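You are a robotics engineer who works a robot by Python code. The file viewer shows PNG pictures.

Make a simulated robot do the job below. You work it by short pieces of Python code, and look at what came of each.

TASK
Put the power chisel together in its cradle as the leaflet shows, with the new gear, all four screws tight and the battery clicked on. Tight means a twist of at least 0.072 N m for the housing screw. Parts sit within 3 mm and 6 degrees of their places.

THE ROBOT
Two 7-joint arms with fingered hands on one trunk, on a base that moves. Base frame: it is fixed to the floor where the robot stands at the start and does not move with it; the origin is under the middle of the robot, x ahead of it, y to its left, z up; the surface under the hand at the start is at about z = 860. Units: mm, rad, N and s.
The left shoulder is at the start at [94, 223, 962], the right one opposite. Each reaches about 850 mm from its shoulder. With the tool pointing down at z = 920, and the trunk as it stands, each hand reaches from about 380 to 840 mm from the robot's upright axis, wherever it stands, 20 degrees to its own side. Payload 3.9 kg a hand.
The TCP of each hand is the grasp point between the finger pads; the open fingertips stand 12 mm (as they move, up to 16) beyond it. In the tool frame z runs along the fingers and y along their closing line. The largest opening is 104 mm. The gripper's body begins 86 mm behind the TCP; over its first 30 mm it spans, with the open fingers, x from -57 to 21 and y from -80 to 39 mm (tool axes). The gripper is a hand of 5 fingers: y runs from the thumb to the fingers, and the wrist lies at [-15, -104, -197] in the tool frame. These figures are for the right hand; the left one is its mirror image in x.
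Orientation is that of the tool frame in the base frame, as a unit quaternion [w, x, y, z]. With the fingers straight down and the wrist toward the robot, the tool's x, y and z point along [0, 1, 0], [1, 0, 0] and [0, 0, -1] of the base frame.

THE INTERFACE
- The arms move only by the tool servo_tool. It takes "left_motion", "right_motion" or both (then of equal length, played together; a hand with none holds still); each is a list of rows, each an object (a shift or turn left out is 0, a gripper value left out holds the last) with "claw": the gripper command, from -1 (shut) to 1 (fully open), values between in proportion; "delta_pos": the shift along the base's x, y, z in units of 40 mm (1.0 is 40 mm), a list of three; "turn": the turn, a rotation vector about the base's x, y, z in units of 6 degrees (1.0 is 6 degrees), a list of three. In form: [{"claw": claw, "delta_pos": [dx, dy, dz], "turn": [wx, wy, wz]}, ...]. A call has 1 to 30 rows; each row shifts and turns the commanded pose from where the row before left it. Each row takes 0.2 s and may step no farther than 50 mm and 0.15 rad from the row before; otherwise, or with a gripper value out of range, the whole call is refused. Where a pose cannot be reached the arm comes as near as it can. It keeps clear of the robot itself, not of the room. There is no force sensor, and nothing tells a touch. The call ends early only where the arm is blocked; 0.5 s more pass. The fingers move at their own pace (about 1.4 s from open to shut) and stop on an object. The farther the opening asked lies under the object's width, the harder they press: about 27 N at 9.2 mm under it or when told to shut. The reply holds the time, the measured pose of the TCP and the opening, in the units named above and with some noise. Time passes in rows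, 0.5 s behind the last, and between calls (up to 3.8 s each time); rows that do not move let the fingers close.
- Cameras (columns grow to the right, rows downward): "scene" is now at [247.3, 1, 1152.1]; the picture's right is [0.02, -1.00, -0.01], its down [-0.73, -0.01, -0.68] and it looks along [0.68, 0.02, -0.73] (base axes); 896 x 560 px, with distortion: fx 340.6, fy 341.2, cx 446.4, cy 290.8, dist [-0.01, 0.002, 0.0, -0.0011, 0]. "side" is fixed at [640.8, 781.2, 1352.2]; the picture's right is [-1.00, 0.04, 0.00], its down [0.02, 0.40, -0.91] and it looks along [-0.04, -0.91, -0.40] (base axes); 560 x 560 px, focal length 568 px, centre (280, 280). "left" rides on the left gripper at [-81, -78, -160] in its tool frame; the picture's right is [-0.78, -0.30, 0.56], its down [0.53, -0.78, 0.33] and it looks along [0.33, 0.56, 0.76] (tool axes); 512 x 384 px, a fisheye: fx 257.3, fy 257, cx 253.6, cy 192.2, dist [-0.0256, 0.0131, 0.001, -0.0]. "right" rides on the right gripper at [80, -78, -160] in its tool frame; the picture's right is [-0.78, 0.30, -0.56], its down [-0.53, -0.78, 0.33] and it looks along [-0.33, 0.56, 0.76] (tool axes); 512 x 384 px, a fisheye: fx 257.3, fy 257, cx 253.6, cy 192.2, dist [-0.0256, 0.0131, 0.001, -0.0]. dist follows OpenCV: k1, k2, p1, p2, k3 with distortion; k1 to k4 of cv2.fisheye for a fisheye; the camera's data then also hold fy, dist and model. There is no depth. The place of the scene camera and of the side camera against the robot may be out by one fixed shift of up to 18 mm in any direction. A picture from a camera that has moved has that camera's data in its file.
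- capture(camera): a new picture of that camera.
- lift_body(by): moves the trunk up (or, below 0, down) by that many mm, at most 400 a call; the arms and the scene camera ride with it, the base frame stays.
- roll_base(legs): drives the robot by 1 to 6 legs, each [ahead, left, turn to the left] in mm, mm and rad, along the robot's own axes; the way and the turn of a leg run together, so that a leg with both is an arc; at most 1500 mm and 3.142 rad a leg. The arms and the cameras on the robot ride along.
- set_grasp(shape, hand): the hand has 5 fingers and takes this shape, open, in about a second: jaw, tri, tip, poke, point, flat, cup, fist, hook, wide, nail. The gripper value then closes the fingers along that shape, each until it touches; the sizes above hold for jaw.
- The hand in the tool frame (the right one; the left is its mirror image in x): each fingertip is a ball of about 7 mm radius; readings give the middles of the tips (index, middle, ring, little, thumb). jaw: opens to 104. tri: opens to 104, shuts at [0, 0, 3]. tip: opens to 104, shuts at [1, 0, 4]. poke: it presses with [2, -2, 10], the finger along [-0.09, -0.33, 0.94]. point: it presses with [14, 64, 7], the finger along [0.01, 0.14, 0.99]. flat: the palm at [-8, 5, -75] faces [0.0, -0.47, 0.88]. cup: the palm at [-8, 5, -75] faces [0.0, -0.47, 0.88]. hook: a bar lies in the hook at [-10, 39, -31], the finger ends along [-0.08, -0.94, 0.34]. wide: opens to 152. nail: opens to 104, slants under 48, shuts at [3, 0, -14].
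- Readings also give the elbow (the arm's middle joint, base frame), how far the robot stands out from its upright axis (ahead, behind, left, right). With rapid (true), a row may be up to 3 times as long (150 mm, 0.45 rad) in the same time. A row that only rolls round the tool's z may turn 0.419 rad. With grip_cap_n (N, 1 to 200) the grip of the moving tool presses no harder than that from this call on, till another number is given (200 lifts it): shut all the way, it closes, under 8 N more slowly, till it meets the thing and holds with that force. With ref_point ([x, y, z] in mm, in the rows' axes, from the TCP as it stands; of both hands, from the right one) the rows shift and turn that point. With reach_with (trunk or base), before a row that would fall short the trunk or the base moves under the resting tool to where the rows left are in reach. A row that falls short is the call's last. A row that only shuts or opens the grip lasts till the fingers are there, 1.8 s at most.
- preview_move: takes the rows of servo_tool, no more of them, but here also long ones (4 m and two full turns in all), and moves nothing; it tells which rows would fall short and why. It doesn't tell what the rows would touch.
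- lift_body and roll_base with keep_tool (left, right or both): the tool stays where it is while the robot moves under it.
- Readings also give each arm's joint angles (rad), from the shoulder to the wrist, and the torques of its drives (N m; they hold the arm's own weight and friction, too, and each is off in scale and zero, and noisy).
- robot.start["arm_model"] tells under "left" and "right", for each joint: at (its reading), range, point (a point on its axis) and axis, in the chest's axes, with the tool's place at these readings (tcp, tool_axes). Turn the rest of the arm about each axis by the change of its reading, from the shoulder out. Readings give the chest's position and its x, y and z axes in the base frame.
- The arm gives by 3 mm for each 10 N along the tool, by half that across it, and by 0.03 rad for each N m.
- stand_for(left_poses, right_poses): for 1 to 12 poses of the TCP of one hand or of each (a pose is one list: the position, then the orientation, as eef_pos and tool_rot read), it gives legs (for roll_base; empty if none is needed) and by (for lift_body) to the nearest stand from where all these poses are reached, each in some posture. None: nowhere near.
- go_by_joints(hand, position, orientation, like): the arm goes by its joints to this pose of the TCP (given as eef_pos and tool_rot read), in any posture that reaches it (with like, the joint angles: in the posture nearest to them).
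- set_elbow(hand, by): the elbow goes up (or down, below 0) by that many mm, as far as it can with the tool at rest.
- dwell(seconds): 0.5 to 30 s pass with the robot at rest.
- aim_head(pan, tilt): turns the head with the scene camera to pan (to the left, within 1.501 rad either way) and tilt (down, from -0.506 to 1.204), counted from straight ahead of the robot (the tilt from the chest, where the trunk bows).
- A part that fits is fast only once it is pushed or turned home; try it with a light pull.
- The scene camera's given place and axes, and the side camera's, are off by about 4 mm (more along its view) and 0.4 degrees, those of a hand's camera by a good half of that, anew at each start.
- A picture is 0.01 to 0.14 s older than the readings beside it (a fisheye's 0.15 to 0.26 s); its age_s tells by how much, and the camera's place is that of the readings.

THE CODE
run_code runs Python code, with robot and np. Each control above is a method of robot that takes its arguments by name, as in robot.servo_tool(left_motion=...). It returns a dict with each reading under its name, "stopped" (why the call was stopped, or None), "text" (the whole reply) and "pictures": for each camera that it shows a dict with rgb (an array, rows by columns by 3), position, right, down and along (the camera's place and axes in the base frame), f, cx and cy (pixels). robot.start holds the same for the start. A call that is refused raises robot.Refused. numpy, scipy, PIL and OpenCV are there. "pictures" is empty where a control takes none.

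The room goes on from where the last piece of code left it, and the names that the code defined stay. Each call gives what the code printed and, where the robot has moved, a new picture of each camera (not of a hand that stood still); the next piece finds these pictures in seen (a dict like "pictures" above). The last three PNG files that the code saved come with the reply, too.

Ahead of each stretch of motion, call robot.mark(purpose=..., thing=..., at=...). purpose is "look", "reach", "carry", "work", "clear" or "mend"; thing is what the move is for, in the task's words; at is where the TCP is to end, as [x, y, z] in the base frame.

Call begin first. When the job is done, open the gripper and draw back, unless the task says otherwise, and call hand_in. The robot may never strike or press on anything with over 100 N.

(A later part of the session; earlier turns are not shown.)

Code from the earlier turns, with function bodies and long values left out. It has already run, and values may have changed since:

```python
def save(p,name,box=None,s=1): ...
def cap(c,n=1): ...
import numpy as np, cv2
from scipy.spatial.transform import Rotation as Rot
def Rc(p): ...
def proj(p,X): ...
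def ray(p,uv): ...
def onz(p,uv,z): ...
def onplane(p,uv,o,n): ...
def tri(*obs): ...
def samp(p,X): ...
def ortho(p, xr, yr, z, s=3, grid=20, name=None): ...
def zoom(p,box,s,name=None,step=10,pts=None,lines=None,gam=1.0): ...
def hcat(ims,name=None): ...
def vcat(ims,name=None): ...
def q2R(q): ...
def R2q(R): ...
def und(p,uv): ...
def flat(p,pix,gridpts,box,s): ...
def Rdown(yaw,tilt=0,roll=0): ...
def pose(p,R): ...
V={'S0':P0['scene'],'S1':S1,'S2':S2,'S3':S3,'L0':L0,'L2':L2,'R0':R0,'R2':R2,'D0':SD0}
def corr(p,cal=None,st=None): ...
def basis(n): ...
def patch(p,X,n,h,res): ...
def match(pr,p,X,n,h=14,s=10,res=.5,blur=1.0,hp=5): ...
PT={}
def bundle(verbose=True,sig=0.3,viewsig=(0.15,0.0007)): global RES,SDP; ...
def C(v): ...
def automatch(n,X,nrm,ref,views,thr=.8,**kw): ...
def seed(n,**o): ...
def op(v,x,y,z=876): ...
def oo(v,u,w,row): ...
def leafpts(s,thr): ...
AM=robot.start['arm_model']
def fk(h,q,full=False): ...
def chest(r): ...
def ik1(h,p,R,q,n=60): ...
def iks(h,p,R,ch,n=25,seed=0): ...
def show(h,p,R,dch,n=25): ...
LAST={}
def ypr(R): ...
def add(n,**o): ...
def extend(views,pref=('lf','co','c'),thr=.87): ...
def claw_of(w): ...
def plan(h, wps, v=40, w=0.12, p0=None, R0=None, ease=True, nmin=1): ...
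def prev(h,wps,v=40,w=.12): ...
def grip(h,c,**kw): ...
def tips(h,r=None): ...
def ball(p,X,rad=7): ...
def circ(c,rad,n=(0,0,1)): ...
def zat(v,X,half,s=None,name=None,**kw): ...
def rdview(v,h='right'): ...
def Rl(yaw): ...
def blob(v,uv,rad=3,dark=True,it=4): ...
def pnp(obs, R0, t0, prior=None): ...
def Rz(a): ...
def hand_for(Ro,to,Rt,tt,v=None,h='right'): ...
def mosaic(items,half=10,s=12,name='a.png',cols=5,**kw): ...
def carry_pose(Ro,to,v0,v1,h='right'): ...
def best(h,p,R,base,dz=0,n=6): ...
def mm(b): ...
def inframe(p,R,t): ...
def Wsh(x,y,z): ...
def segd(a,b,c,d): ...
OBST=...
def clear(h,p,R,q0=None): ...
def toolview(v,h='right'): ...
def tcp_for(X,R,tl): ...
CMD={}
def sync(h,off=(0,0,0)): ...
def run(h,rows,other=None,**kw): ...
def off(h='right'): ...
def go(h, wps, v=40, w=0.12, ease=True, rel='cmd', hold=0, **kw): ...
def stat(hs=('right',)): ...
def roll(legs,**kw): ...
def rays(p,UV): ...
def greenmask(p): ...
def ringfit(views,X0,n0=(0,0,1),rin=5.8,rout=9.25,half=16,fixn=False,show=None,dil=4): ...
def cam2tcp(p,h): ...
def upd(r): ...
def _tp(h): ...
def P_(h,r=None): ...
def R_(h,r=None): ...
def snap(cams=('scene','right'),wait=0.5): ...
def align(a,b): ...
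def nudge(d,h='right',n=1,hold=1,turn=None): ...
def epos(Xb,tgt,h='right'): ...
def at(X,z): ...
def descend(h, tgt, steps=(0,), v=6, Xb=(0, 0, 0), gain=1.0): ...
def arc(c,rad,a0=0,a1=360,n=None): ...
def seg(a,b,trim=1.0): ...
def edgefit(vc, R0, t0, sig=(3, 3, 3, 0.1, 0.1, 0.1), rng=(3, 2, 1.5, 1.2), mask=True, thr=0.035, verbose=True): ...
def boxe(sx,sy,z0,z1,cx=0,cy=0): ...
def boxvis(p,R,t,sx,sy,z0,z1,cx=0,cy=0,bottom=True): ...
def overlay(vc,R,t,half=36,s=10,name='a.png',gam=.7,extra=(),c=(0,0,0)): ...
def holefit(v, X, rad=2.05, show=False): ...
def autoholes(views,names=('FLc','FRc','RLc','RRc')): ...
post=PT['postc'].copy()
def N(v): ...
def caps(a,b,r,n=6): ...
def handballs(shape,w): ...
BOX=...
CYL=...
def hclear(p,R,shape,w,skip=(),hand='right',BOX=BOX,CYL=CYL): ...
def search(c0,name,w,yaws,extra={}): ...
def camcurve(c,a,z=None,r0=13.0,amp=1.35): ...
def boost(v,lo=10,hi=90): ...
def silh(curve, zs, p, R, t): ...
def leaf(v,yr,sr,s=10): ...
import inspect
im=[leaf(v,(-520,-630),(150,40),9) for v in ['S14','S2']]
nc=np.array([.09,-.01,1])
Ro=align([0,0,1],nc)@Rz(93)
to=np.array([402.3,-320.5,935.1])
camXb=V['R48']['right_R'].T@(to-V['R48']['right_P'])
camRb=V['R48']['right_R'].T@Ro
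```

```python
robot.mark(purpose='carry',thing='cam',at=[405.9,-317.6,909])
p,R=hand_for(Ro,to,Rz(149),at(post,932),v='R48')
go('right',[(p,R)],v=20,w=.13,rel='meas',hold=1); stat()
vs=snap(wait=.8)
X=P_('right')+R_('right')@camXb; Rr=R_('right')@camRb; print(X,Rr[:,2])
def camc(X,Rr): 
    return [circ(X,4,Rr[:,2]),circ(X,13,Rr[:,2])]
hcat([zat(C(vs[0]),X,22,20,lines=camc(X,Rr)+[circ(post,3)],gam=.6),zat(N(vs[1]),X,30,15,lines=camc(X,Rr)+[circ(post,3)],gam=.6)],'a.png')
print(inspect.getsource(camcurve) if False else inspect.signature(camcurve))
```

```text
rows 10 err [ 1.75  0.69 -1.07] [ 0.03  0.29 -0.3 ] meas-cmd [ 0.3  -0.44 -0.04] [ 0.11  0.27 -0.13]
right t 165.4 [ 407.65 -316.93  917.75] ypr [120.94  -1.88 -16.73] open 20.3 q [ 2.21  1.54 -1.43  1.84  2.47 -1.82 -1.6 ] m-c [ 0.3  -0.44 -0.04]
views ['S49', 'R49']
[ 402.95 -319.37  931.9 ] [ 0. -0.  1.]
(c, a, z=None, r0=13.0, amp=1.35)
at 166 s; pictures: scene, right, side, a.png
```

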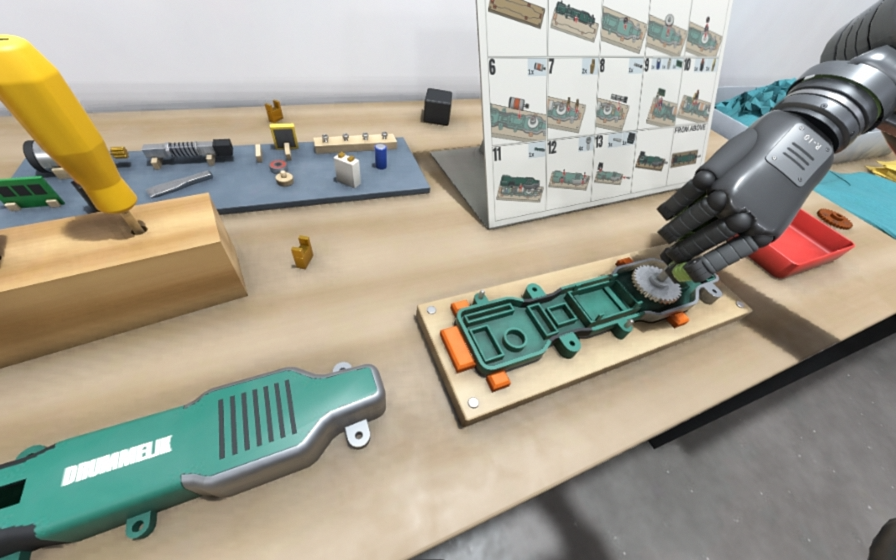

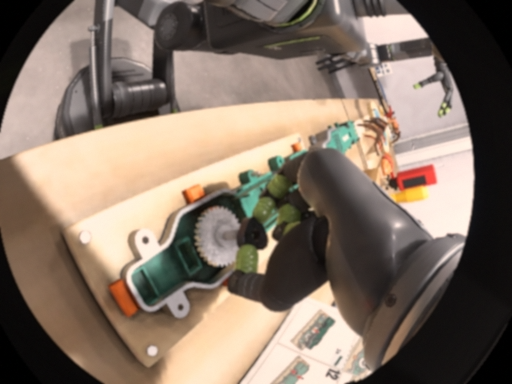

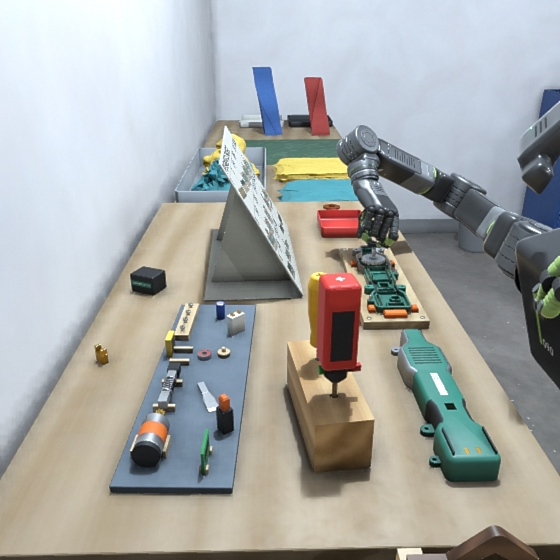

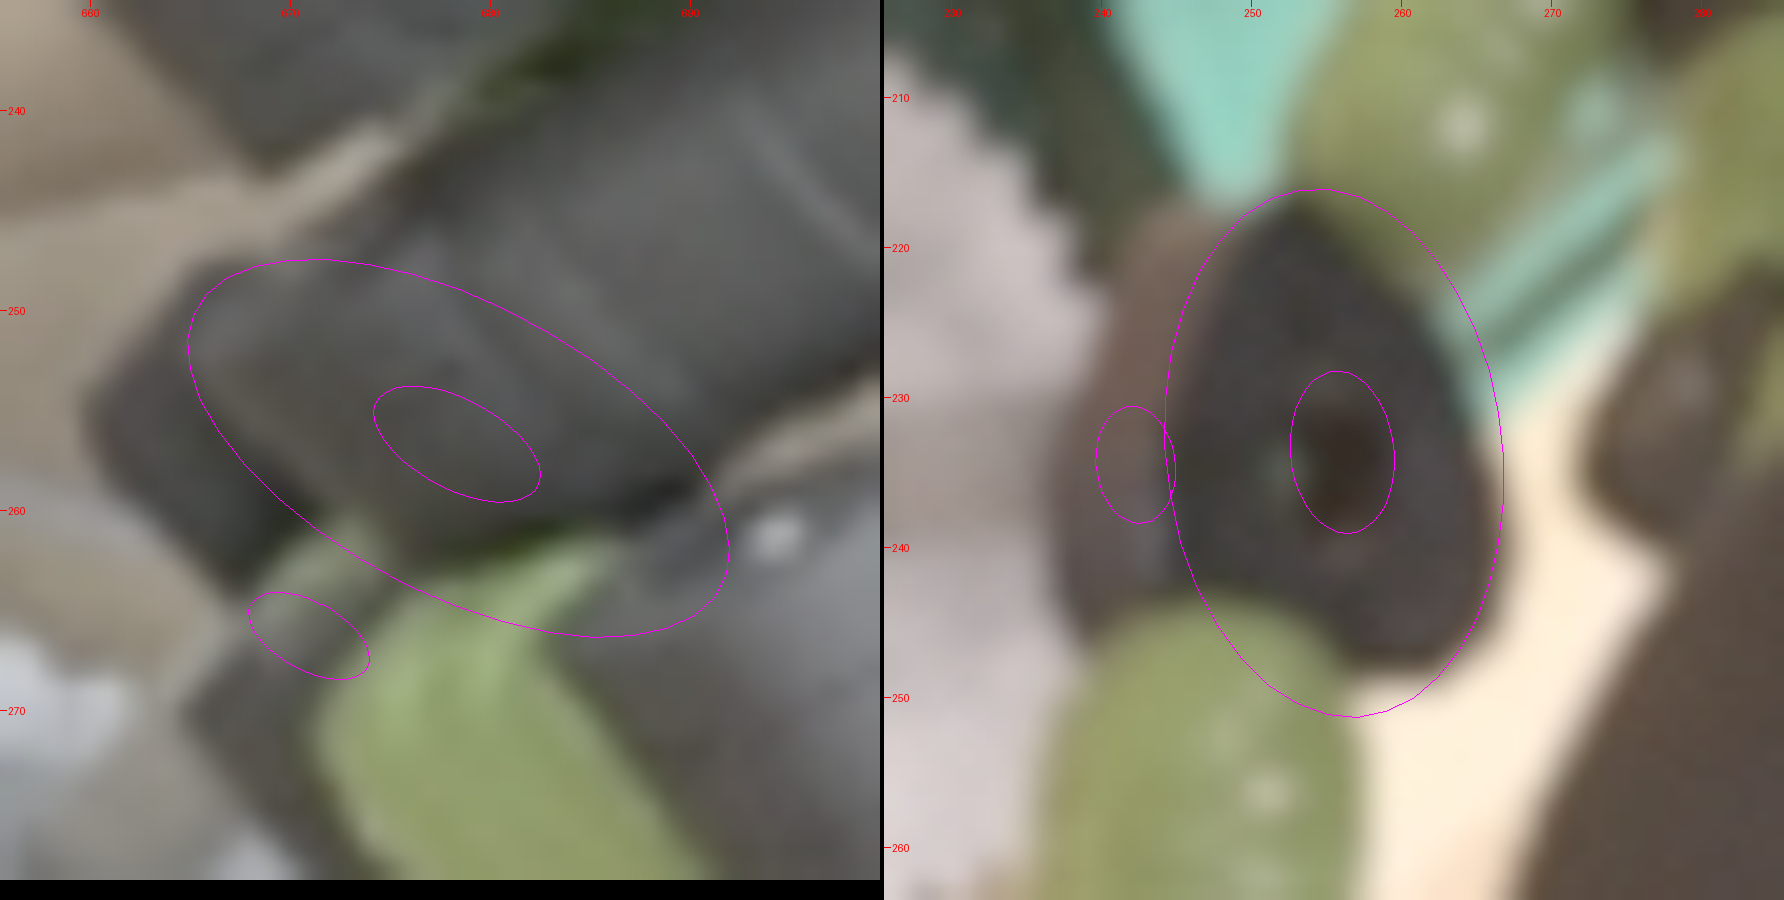

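```python
autoholes(['R49','S49'])
hcat([zat(C('R49'),post,36,13,lines=[circ(post,3),circ(at(post,901),3),circ(at(post,901),7)],gam=.8), zat(C('R49'),Wsh(0,-62,14),70,6.5,lines=[circ(PT['FLc'],2.3),circ(PT['FRc'],2.3)],gam=1.)],'a.png')
print(epos(camXb,at(post,932)), off())
```

```text
R49 [('FLc', [0.5, -1.0]), ('FRc', [0.4, -0.7]), ('RLc', [-0.0, -1.0])]
S49 [('FLc', [-0.0, 0.1]), ('RLc', [0.1, 0.1]), ('RRc', [0.0, 0.0])]
[ 0.75  0.42 -0.1 ] (array([-0.74, -0.72,  0.92]), array([ 0.18,  0.18, -0.25]))
at 166 s; pictures: a.png
```

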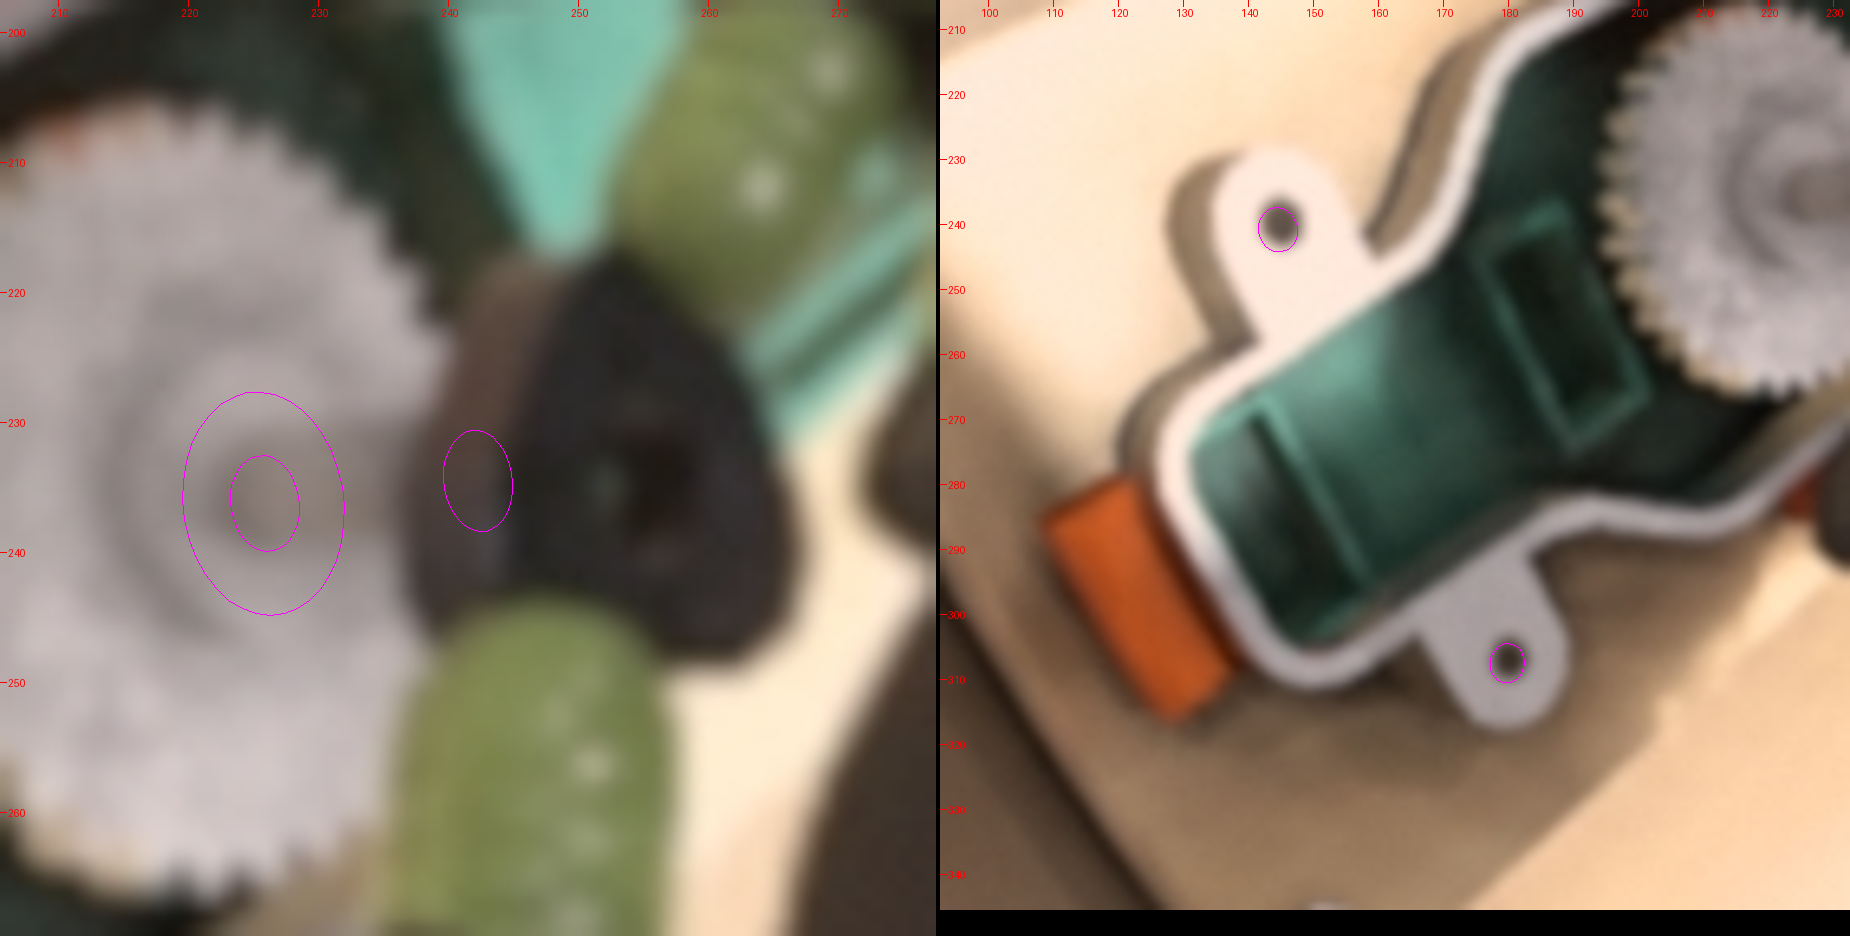

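```python
tg=np.array([401.9,-319.3,916.])
descend('right',tg,steps=(12.5,8.5),v=4,Xb=camXb,gain=.8)
vs=snap()
X=P_('right')+R_('right')@camXb; Rr=R_('right')@camRb; print(X,Rr[:,2],off())
zat(N(vs[1]),X,36,13,name='a.png',lines=camc(X,Rr)+[circ(post,3)],gam=.6)
```

```text
step 12.5 err [-0.44  0.36 -1.33] m-c [-1.43 -0.34 -0.42]
step 8.5 err [ 0.06 -1.24  2.31] m-c [-1.28 -1.66  1.89]
views ['S50', 'R50']
[ 401.99 -320.53  926.72] [ 0.01 -0.    1.  ] (array([-1.25, -1.66,  1.8 ]), array([ 0.09,  0.36, -0.24]))
at 168 s; pictures: scene, right, side, a.png
```

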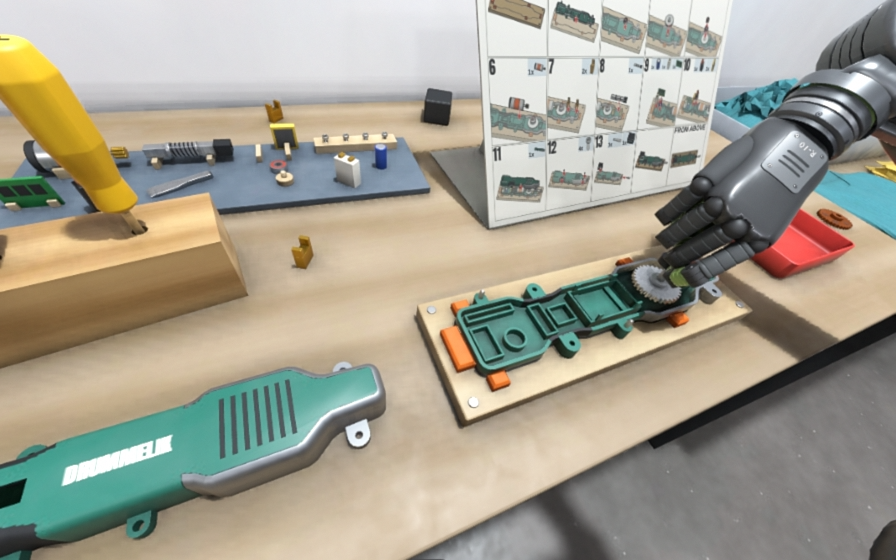

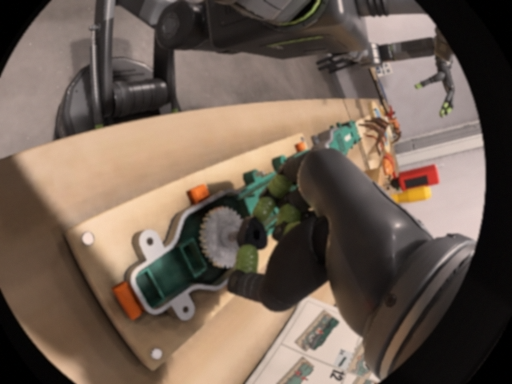

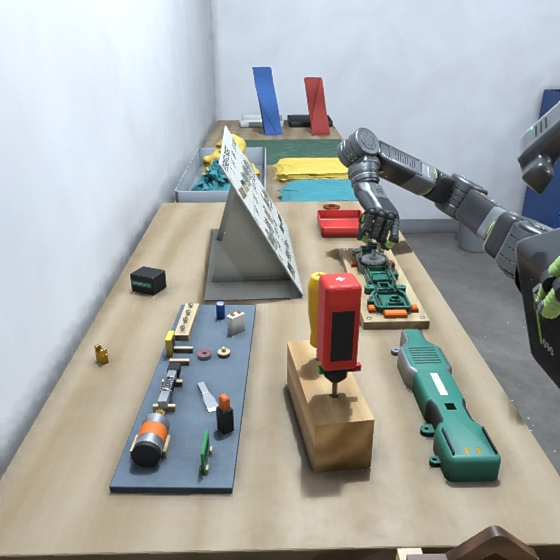

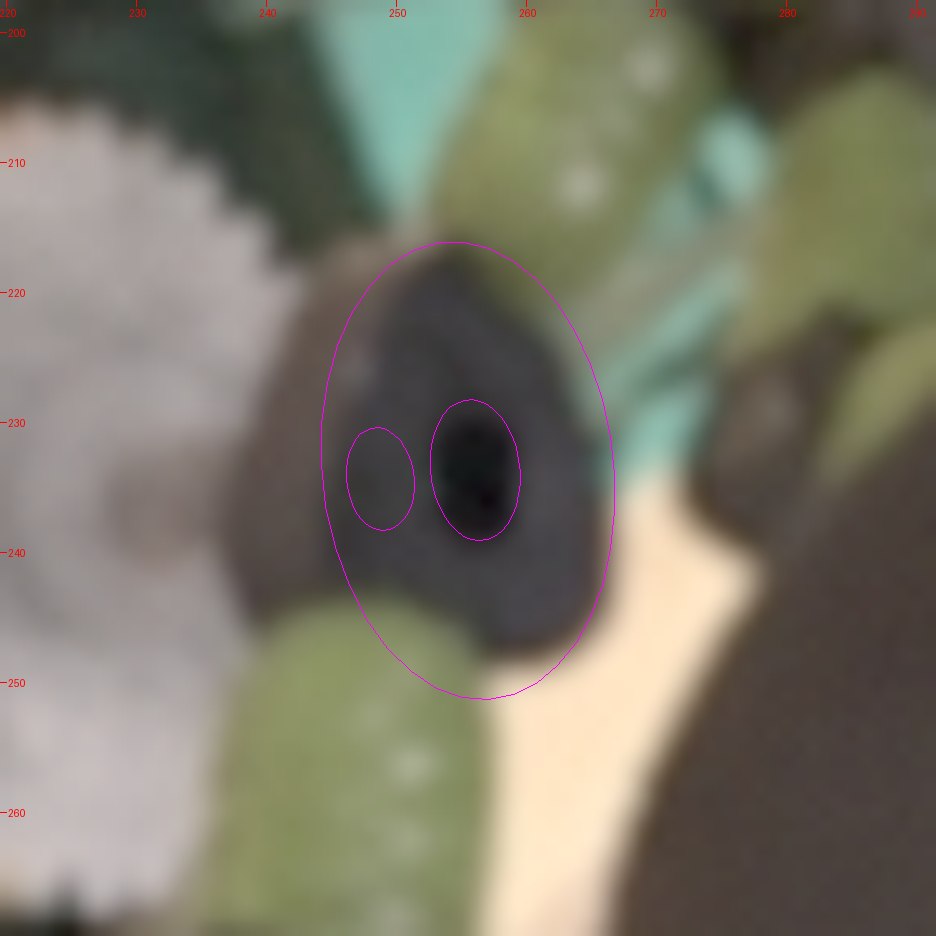

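```python
nudge([0,1.3,0],hold=1); print(epos(camXb,tg),off()[0])
nudge([0,0,-2],hold=1); print(epos(camXb,tg),off()[0])
```

```text
[ 0.18 -0.62  8.18] [-1.16 -2.35 -0.74]
[ 0.82 -0.04  6.21] [-0.53 -1.78 -0.72]
at 169 s; pictures: scene, right, side
```

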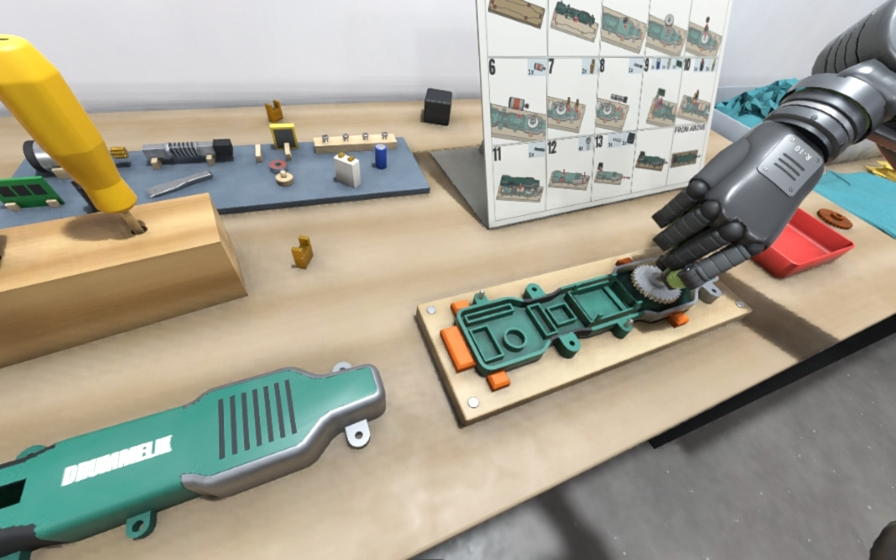

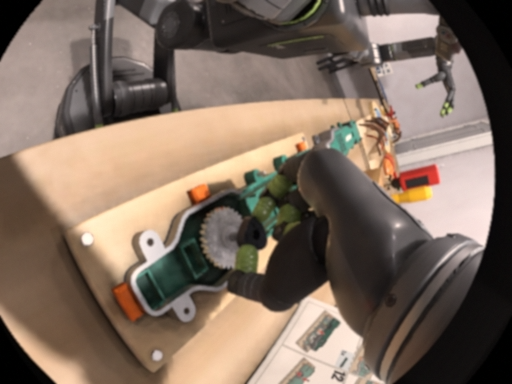

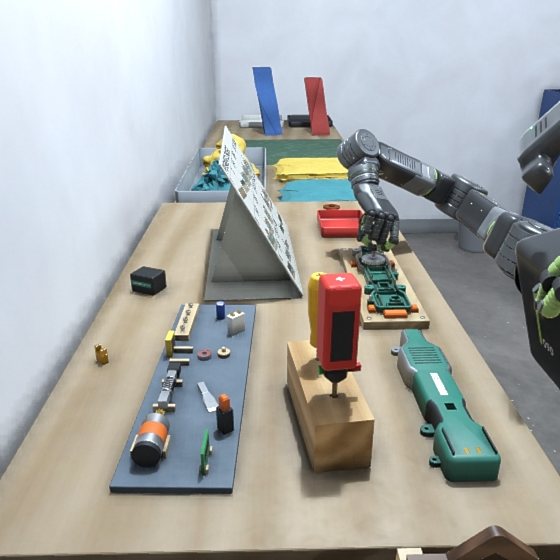

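```python
nudge([-.3,-.4,-8.5],n=2,hold=1); print(epos(camXb,tg),off()[0])
e=off()[0]
if e[2]<1.6:
    robot.mark(purpose='clear',thing='cam',at=[405,-318,975])
    grip('right',claw_of(36)); stat()
    go('right',[(CMD['right'][0]+[0,0,18],None)],v=10)
    vs=snap()
    zat(C(vs[1]),at(post,909),40,12,name='a.png',lines=[circ(post,3),circ(at(post,909),13),circ(at(post,909),4)],gam=.6)
```

```text
[ 0.34  0.39 -1.68] [-0.68 -0.94 -0.09]
right t 170.9 [ 405.55 -317.    900.75] ypr [120.88  -1.97 -16.76] open 36.1 q [ 2.17  1.57 -1.44  1.87  2.45 -1.78 -1.64] m-c [-1.01 -1.17 -0.47]
rows 2 err [-2.1  -0.07  0.31] None meas-cmd [-2.1  -0.07  0.31] [ 0.08  0.32 -0.31]
views ['S51', 'R51']
at 172 s; pictures: scene, right, side, a.png
```

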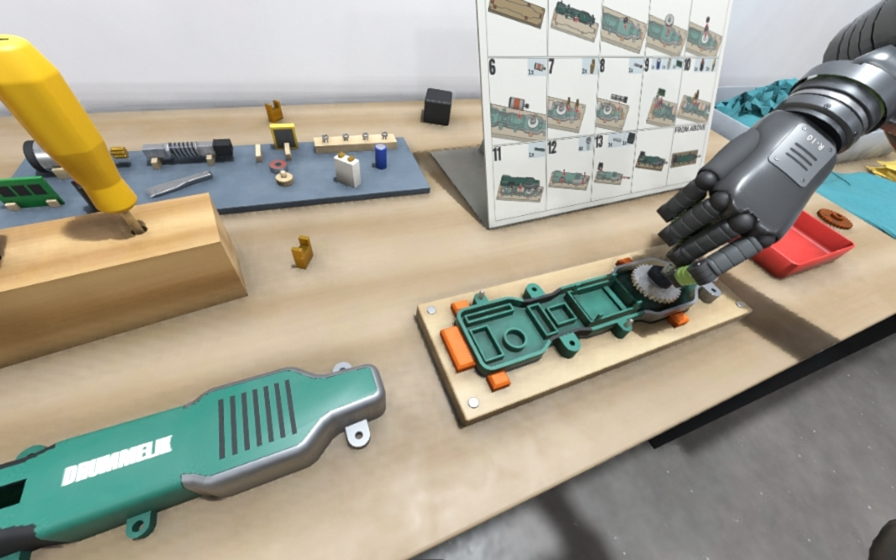

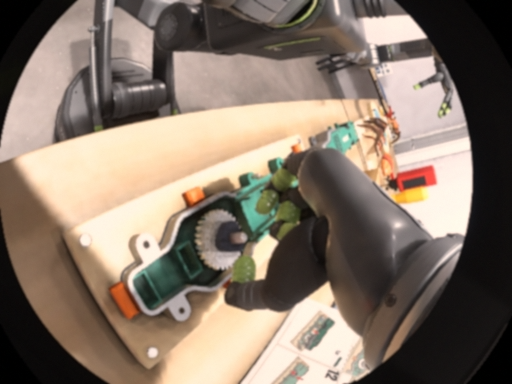

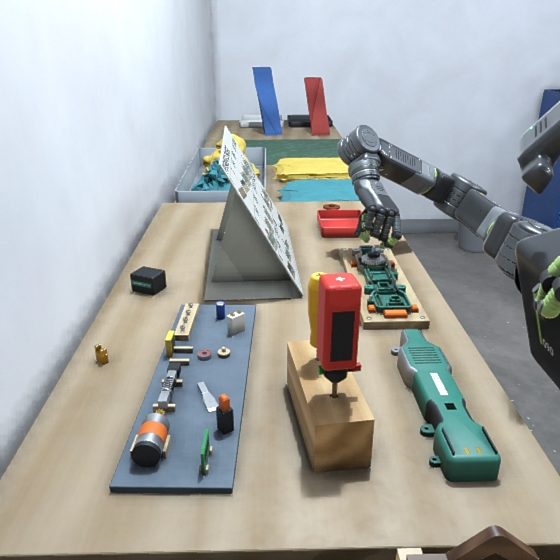

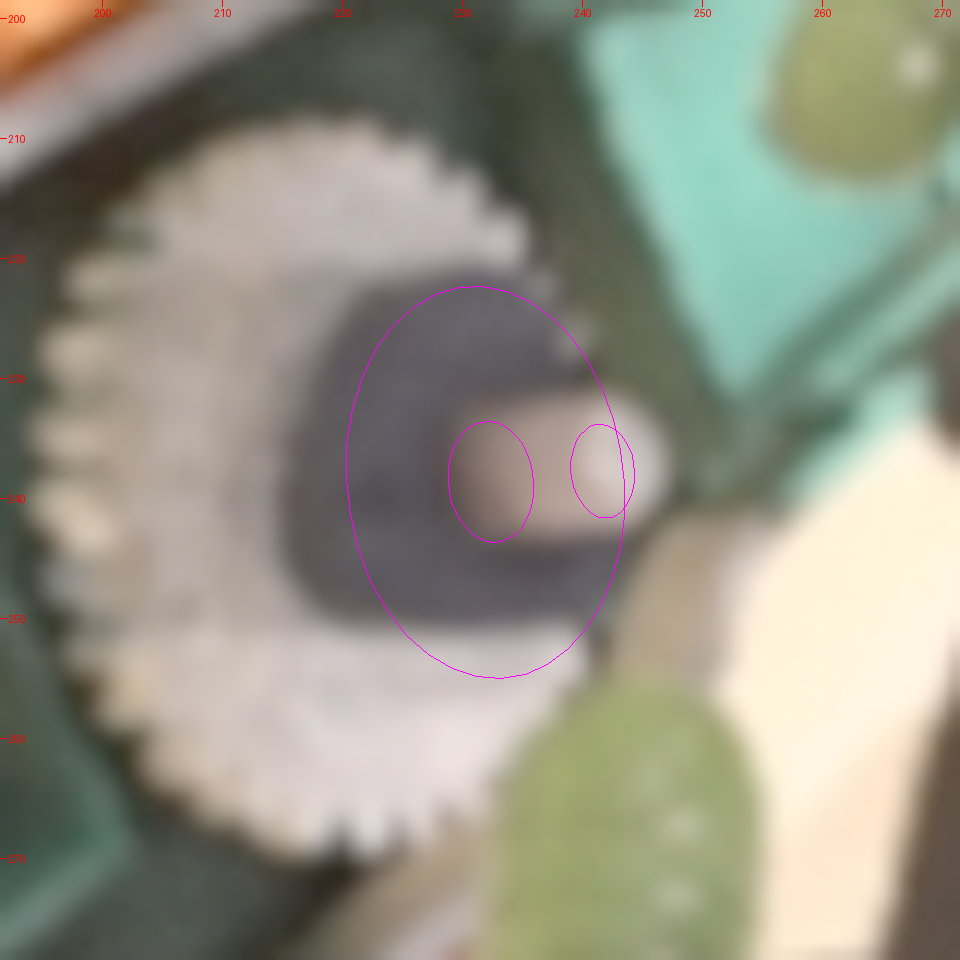

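```python
print(BOX,CYL); print(LAST['right_fingertips'])
b2=np.array([730.3,18.8,878.])
X,n=ringfit([C('S48'),C('R46'),C('R47'),C('R45')],b2,fixn=True,show='a.png'); print(X,n)
for yaw in (60,70,80,90,100):
    R=Rdown(yaw,0,-12); p=tcp_for(at(b2,876),R,[3,0,-14.5]); print(yaw,hclear(p,R,'nail',34,skip=('b2','brg','bearing')))
    clear('right',p,R)
```

```text
{'strip': ((771, -92), (24, 120), -2.3, 881.3), 'blk': ((685, -60.5), (14, 28), -47, 908), 'wb1': ((766, 3.5), (31, 6), -2.3, 879.5), 'wb2': ((768, 39), (31, 6), -2.3, 879.5), 'flt': ((786, 3), (8, 30), -2.3, 901.5), 'chisel': ((720, 128), (14, 66), 23, 873), 'ham': ((783, 117), (16, 92), -2.3, 893)} {'cap': ((713, -111.4), 7.6, 900), 'peg': ((701, 15.5), 10, 878), 'pegt': ((701, 15.5), 3.5, 883), 'bA': ((730.3, 18.8), 11, 878), 'cam': ((735, -61), 14.5, 878), 'scr0': ((np.float64(772.5699314021633), np.float64(-49.6128867302009)), 4.2, 890), 'scr1': ((np.float64(771.2650790575146), np.float64(-77.5381416088266)), 4.2, 890), 'scr2': ((np.float64(769.8793986479345), np.float64(-105.26870900002326)), 4.2, 890), 'scr3': ((np.float64(767.6470734608366), np.float64(-132.86821001733077)), 4.2, 890)}
[[1.2, 25.0, -13.9], [-9.4, -3.6, -47.0], [-24.9, -7.1, -55.8], [-35.5, -7.6, -61.8], [1.2, -25.8, -15.1]]
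[731.    19.32 878.32] [-0. -0.  1.]
60 [('wb2', -0.8), ('bA', 4.9)]
[735.  16. 862.] ikerr 0.000 q [ 2.16  0.36 -1.75  1.2   1.81 -0.92 -0.28] elbow [ 441. -271. 1045.] {'leafL': ('fore', 56)}
70 [('wb2', 3.5), ('bA', 4.9)]
[736.  17. 862.] ikerr 0.000 q [ 2.12  0.35 -1.7   1.13  1.94 -0.97 -0.56] elbow [ 445. -268. 1035.] {'leafL': ('fore', 43)}
80 [('bA', 4.9), ('wb2', 6.2)]
[736.  18. 862.] ikerr 0.000 q [ 2.08  0.32 -1.65  1.02  2.05 -1.06 -0.83] elbow [ 450. -260. 1025.] {'leafL': ('fore', 33)}
90 [('bA', 4.9), ('wb2', 9.7)]
[736.  19. 862.] ikerr 0.000 q [ 2.06  0.27 -1.61  0.89  2.14 -1.17 -1.08] elbow [ 455. -245. 1019.] {'leafL': ('fore', 26)}
100 [('bA', 4.9), ('wb1', 8.0)]
[736.  20. 862.] ikerr 0.000 q [ 2.04  0.2  -1.58  0.73  2.22 -1.32 -1.32] elbow [ 460. -221. 1015.] {'leafL': ('fore', 26)}
at 172 s; pictures: none, as the robot has not moved
```

```python
print(OBST)
def pathclear(h,wps,v=40,w=.15,show=False,base=None):
    rows=plan(h,wps,v,w,ease=False); p=P_(h); R=R_(h); q=np.array(LAST[h+'_joint angles']); c,Rc_=chest(LAST); worst={}; lo,hi=np.array(AM[h]['range']).T; mm=9; em=0
    s=1 if h=='right' else -1
    for i,r in enumerate(rows):
        p=p+np.array(r['delta_pos'])*40; R=Rot.from_rotvec(np.array(r['turn'])*np.radians(6)).as_matrix()@R
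        q,e=ik1(h,Rc_.T@(p-c),Rc_.T@R,q); em=max(em,e); mm=min(mm,np.minimum(q-lo,hi-q).min())
        pts=fk(h,q,True)[2]@Rc_.T+c; T=lambda v:p+R@(np.array(v)*[s,1,1])
        parts={'fore':(pts[3],pts[5],48),'upper':(pts[1],pts[3],55),'palm':(pts[5],T([-15,-20,-95]),45),'little':(T([-46,-30,-110]),T([-46,18,-62]),13),'index':(T([8,25,-70]),T([3,32,-35]),11),'cam':(T([60,-85,-175]),T([80,-78,-160]),24),'tips':(T([0,-40,0]),T([0,40,0]),10)}
        for on,(a,b,ro) in OBST.items():
            for k,vv in parts.items():
                d=segd(vv[0],vv[1],np.array(a,float),np.array(b,float))-vv[2]-ro
                if d<60 and (on not in worst or d<worst[on][0]): worst[on]=(round(d),k,i)
    print('rows',len(rows),'ikerr %.3f'%em,'margin %.2f'%mm,worst,'q',q)
b2=np.array([730.8,19.1,878.]); Rb=Rdown(78,0,-12); pb=tcp_for(at(b2,900),Rb,[2,0,-14.5])
wps=[(P_('right')+[0,10,35],None),((480,-130,985),Rdown(85,0,-12)),((680,0,945),Rb),(pb,Rb)]
pathclear('right',wps); prev('right',wps)
```

```text
{'leafL': ([565, -205, 860], [708, -204, 1122], 0), 'leafB': ([745, -285, 860], [690, -285, 1080], 0), 'leafT': ([708, -204, 1122], [718, -616, 1125], 0), 'ydrv': ([545, 128, 930], [525, 135, 1045], 15), 'rdrv': ([535, 205, 930], [520, 210, 1075], 28)}
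rows 14 ikerr 0.000 margin 0.16 {'leafL': (41, 'fore', 13)} q [ 2.09  0.32 -1.56  1.02  1.97 -1.12 -0.76]
every row is in reach
right fingertips at the last pose, as now bent (base frame): [[739.0, 44.0, 899.0], [736.0, 15.0, 934.0], [749.0, 9.0, 946.0], [758.0, 6.0, 954.0], [729.0, -6.0, 901.0]]
at 172 s; pictures: scene, side
```

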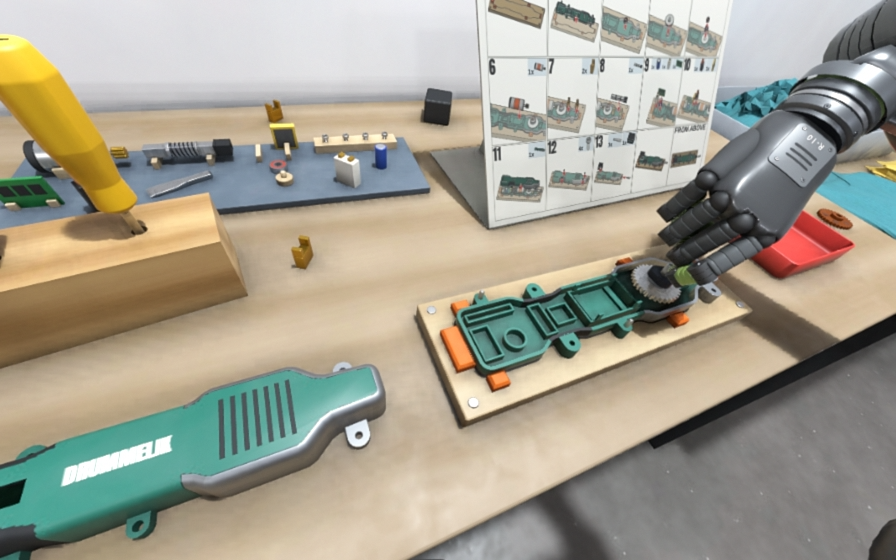

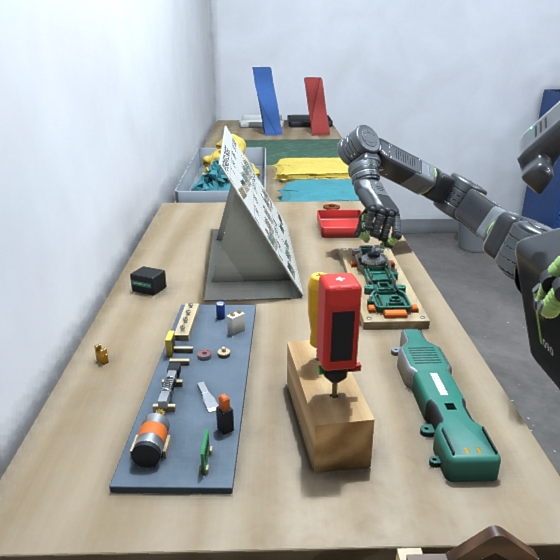

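```python
robot.mark(purpose='reach',thing='second bearing',at=[float(x) for x in tcp_for(at(b2,876),Rb,[2,0,-14.5])])
wps=[(P_('right')+[0,10,35],None,claw_of(34)),((480,-130,985),Rdown(85,0,-12)),((680,0,945),Rb),(pb,Rb)]
go('right',wps,v=[35,45,45,25],w=.14); stat()
vs=snap(wait=1.0)
X,n=ringfit([C(vs[0]),C(vs[1]),C('R46')],b2,fixn=True,show='a.png'); print(X,n); print(tips('right')[[0,4]], tips('right')[[0,4]].mean(0))
```

```text
rows 16 err [-0.28 -2.45 -1.08] [-0.2   0.12 -0.06] meas-cmd [-0.28 -2.45 -1.08] [-0.2   0.12 -0.06]
right t 176.6 [735.38  15.62 885.15] ypr [ 77.94   0.22 -11.92] open 34.0 q [ 2.1   0.33 -1.57  1.04  1.97 -1.11 -0.75] m-c [-0.28 -2.45 -1.08]
views ['S52', 'R52']
[730.99  18.43 878.81] [-0. -0.  1.]
[[735.57  40.07 897.98]
 [724.59  -8.3  899.16]] [730.08  15.88 898.57]
at 178 s; pictures: scene, right, side, a.png
```

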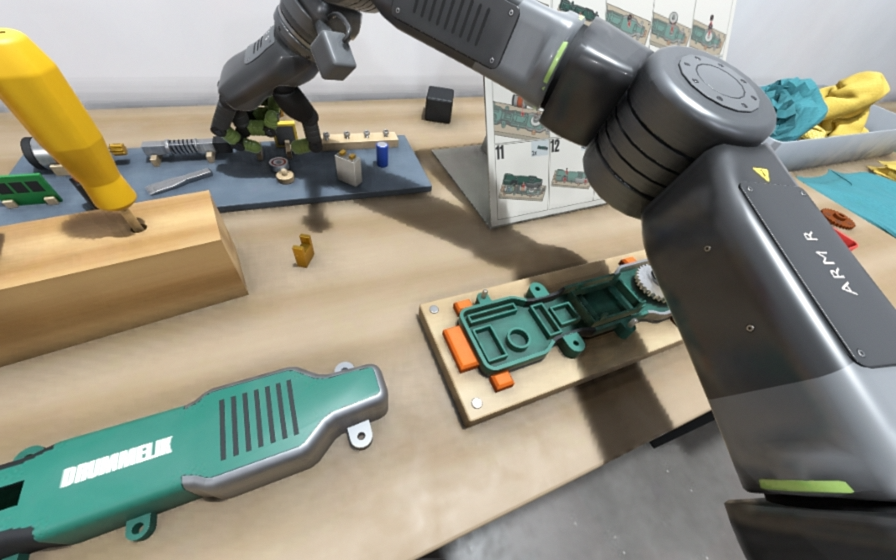

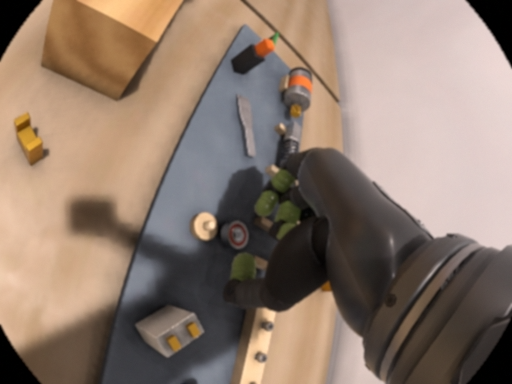

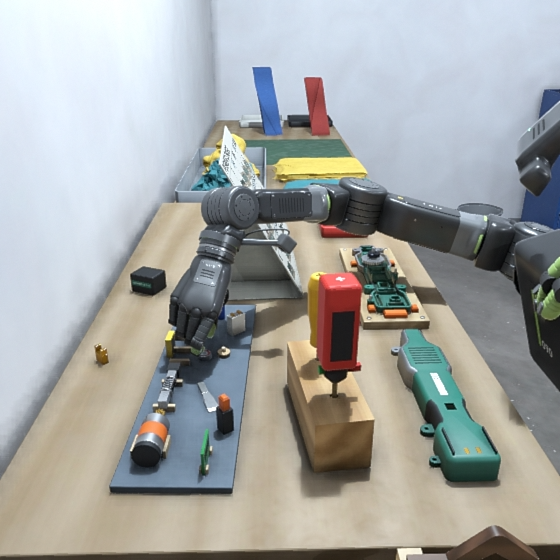

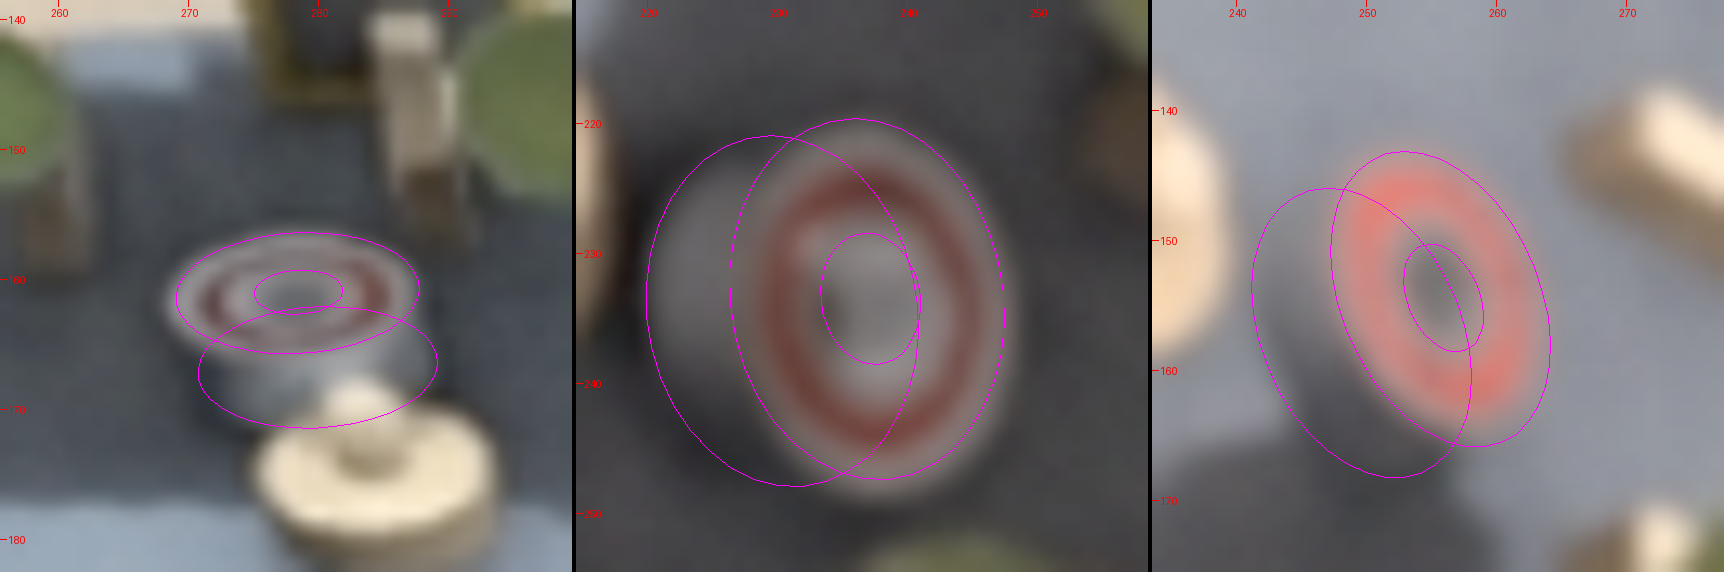

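```python
ft=np.array(LAST['right_fingertips']); Xb=ft[[0,4]].mean(0); print(ft,Xb)
Xb=np.array([1.5,-.3,-14.4])
descend('right',[730.7,18.4,876.2],steps=(9,0),v=7,Xb=Xb)
print(tips('right')[[0,4]])
```

```text
[[  2.2  23.9 -13.8]
 [ -9.4  -3.6 -47. ]
 [-25.   -7.2 -55.1]
 [-35.5  -7.6 -61.8]
 [  2.6 -25.7 -14.9]] [  2.4   -0.9  -14.35]
step 9 err [-1.96  0.55  0.27] m-c [-2.16 -1.92 -0.94]
step 0 err [ 0.85 -0.29  1.42] m-c [-1.34 -2.14  0.46]
[[735.87  42.03 878.28]
 [725.12  -6.49 877.88]]
at 180 s; pictures: scene, right, side
```

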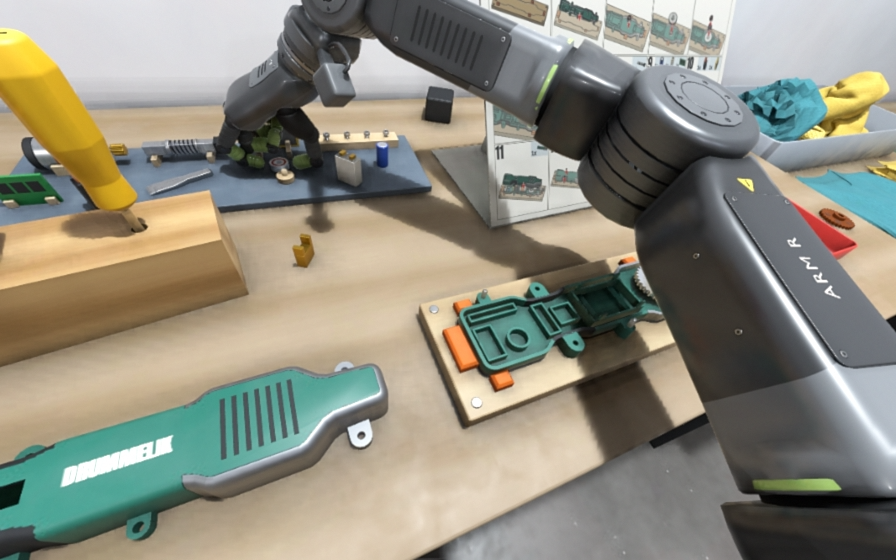

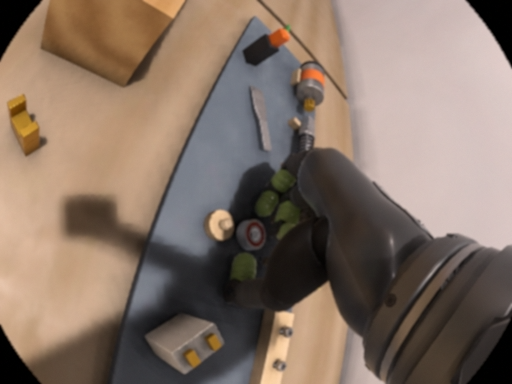

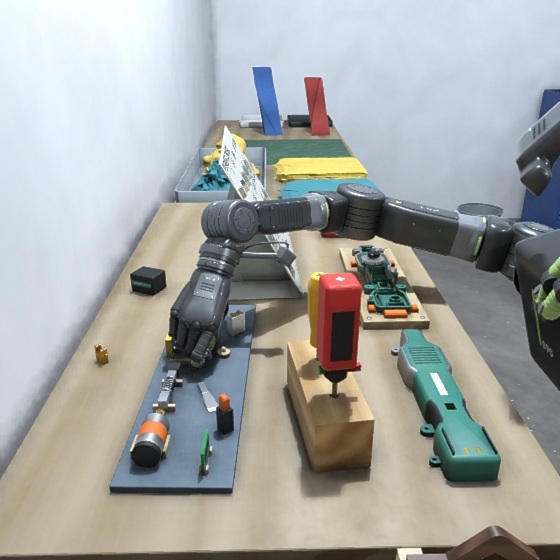

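```python
run('right',[{'delta_pos':[0,0,-.5/40]},{'claw':-1.}],grip_cap_n=5); stat(); print(LAST['right_fingertips'])
robot.mark(purpose='carry',thing='second bearing',at=[406,-321,903])
nudge([0,0,24],n=3,hold=0); stat()
vs=snap()
X0=P_('right')+R_('right')@[1,0,-14]
X,n=ringfit([C(vs[0]),N(vs[1])],X0,show='a.png'); print(X,n,R_('right').T@(X-P_('right')))
```

```text
right t 181.4 [736.35  17.56 863.73] ypr [ 77.94  -0.06 -11.77] open 16.8 q [ 2.06  0.33 -1.57  1.06  1.95 -1.08 -0.75] m-c [-0.91 -2.07  0.87]
[[3.0, 14.7, -14.4], [-8.8, -3.7, -53.1], [-25.8, -7.4, -59.6], [-35.3, -7.8, -65.2], [2.6, -16.0, -15.6]]
right t 182.5 [736.86  17.79 886.19] ypr [ 77.99   0.12 -11.87] open 15.2 q [ 2.09  0.32 -1.55  1.03  1.96 -1.13 -0.75] m-c [-0.4  -1.84 -0.68]
views ['S53', 'R53']
[732.99  18.85 898.4 ] [ 0.03 -0.01  1.  ] [  1.44   0.14 -12.85]
at 183 s; pictures: scene, right, side, a.png
```

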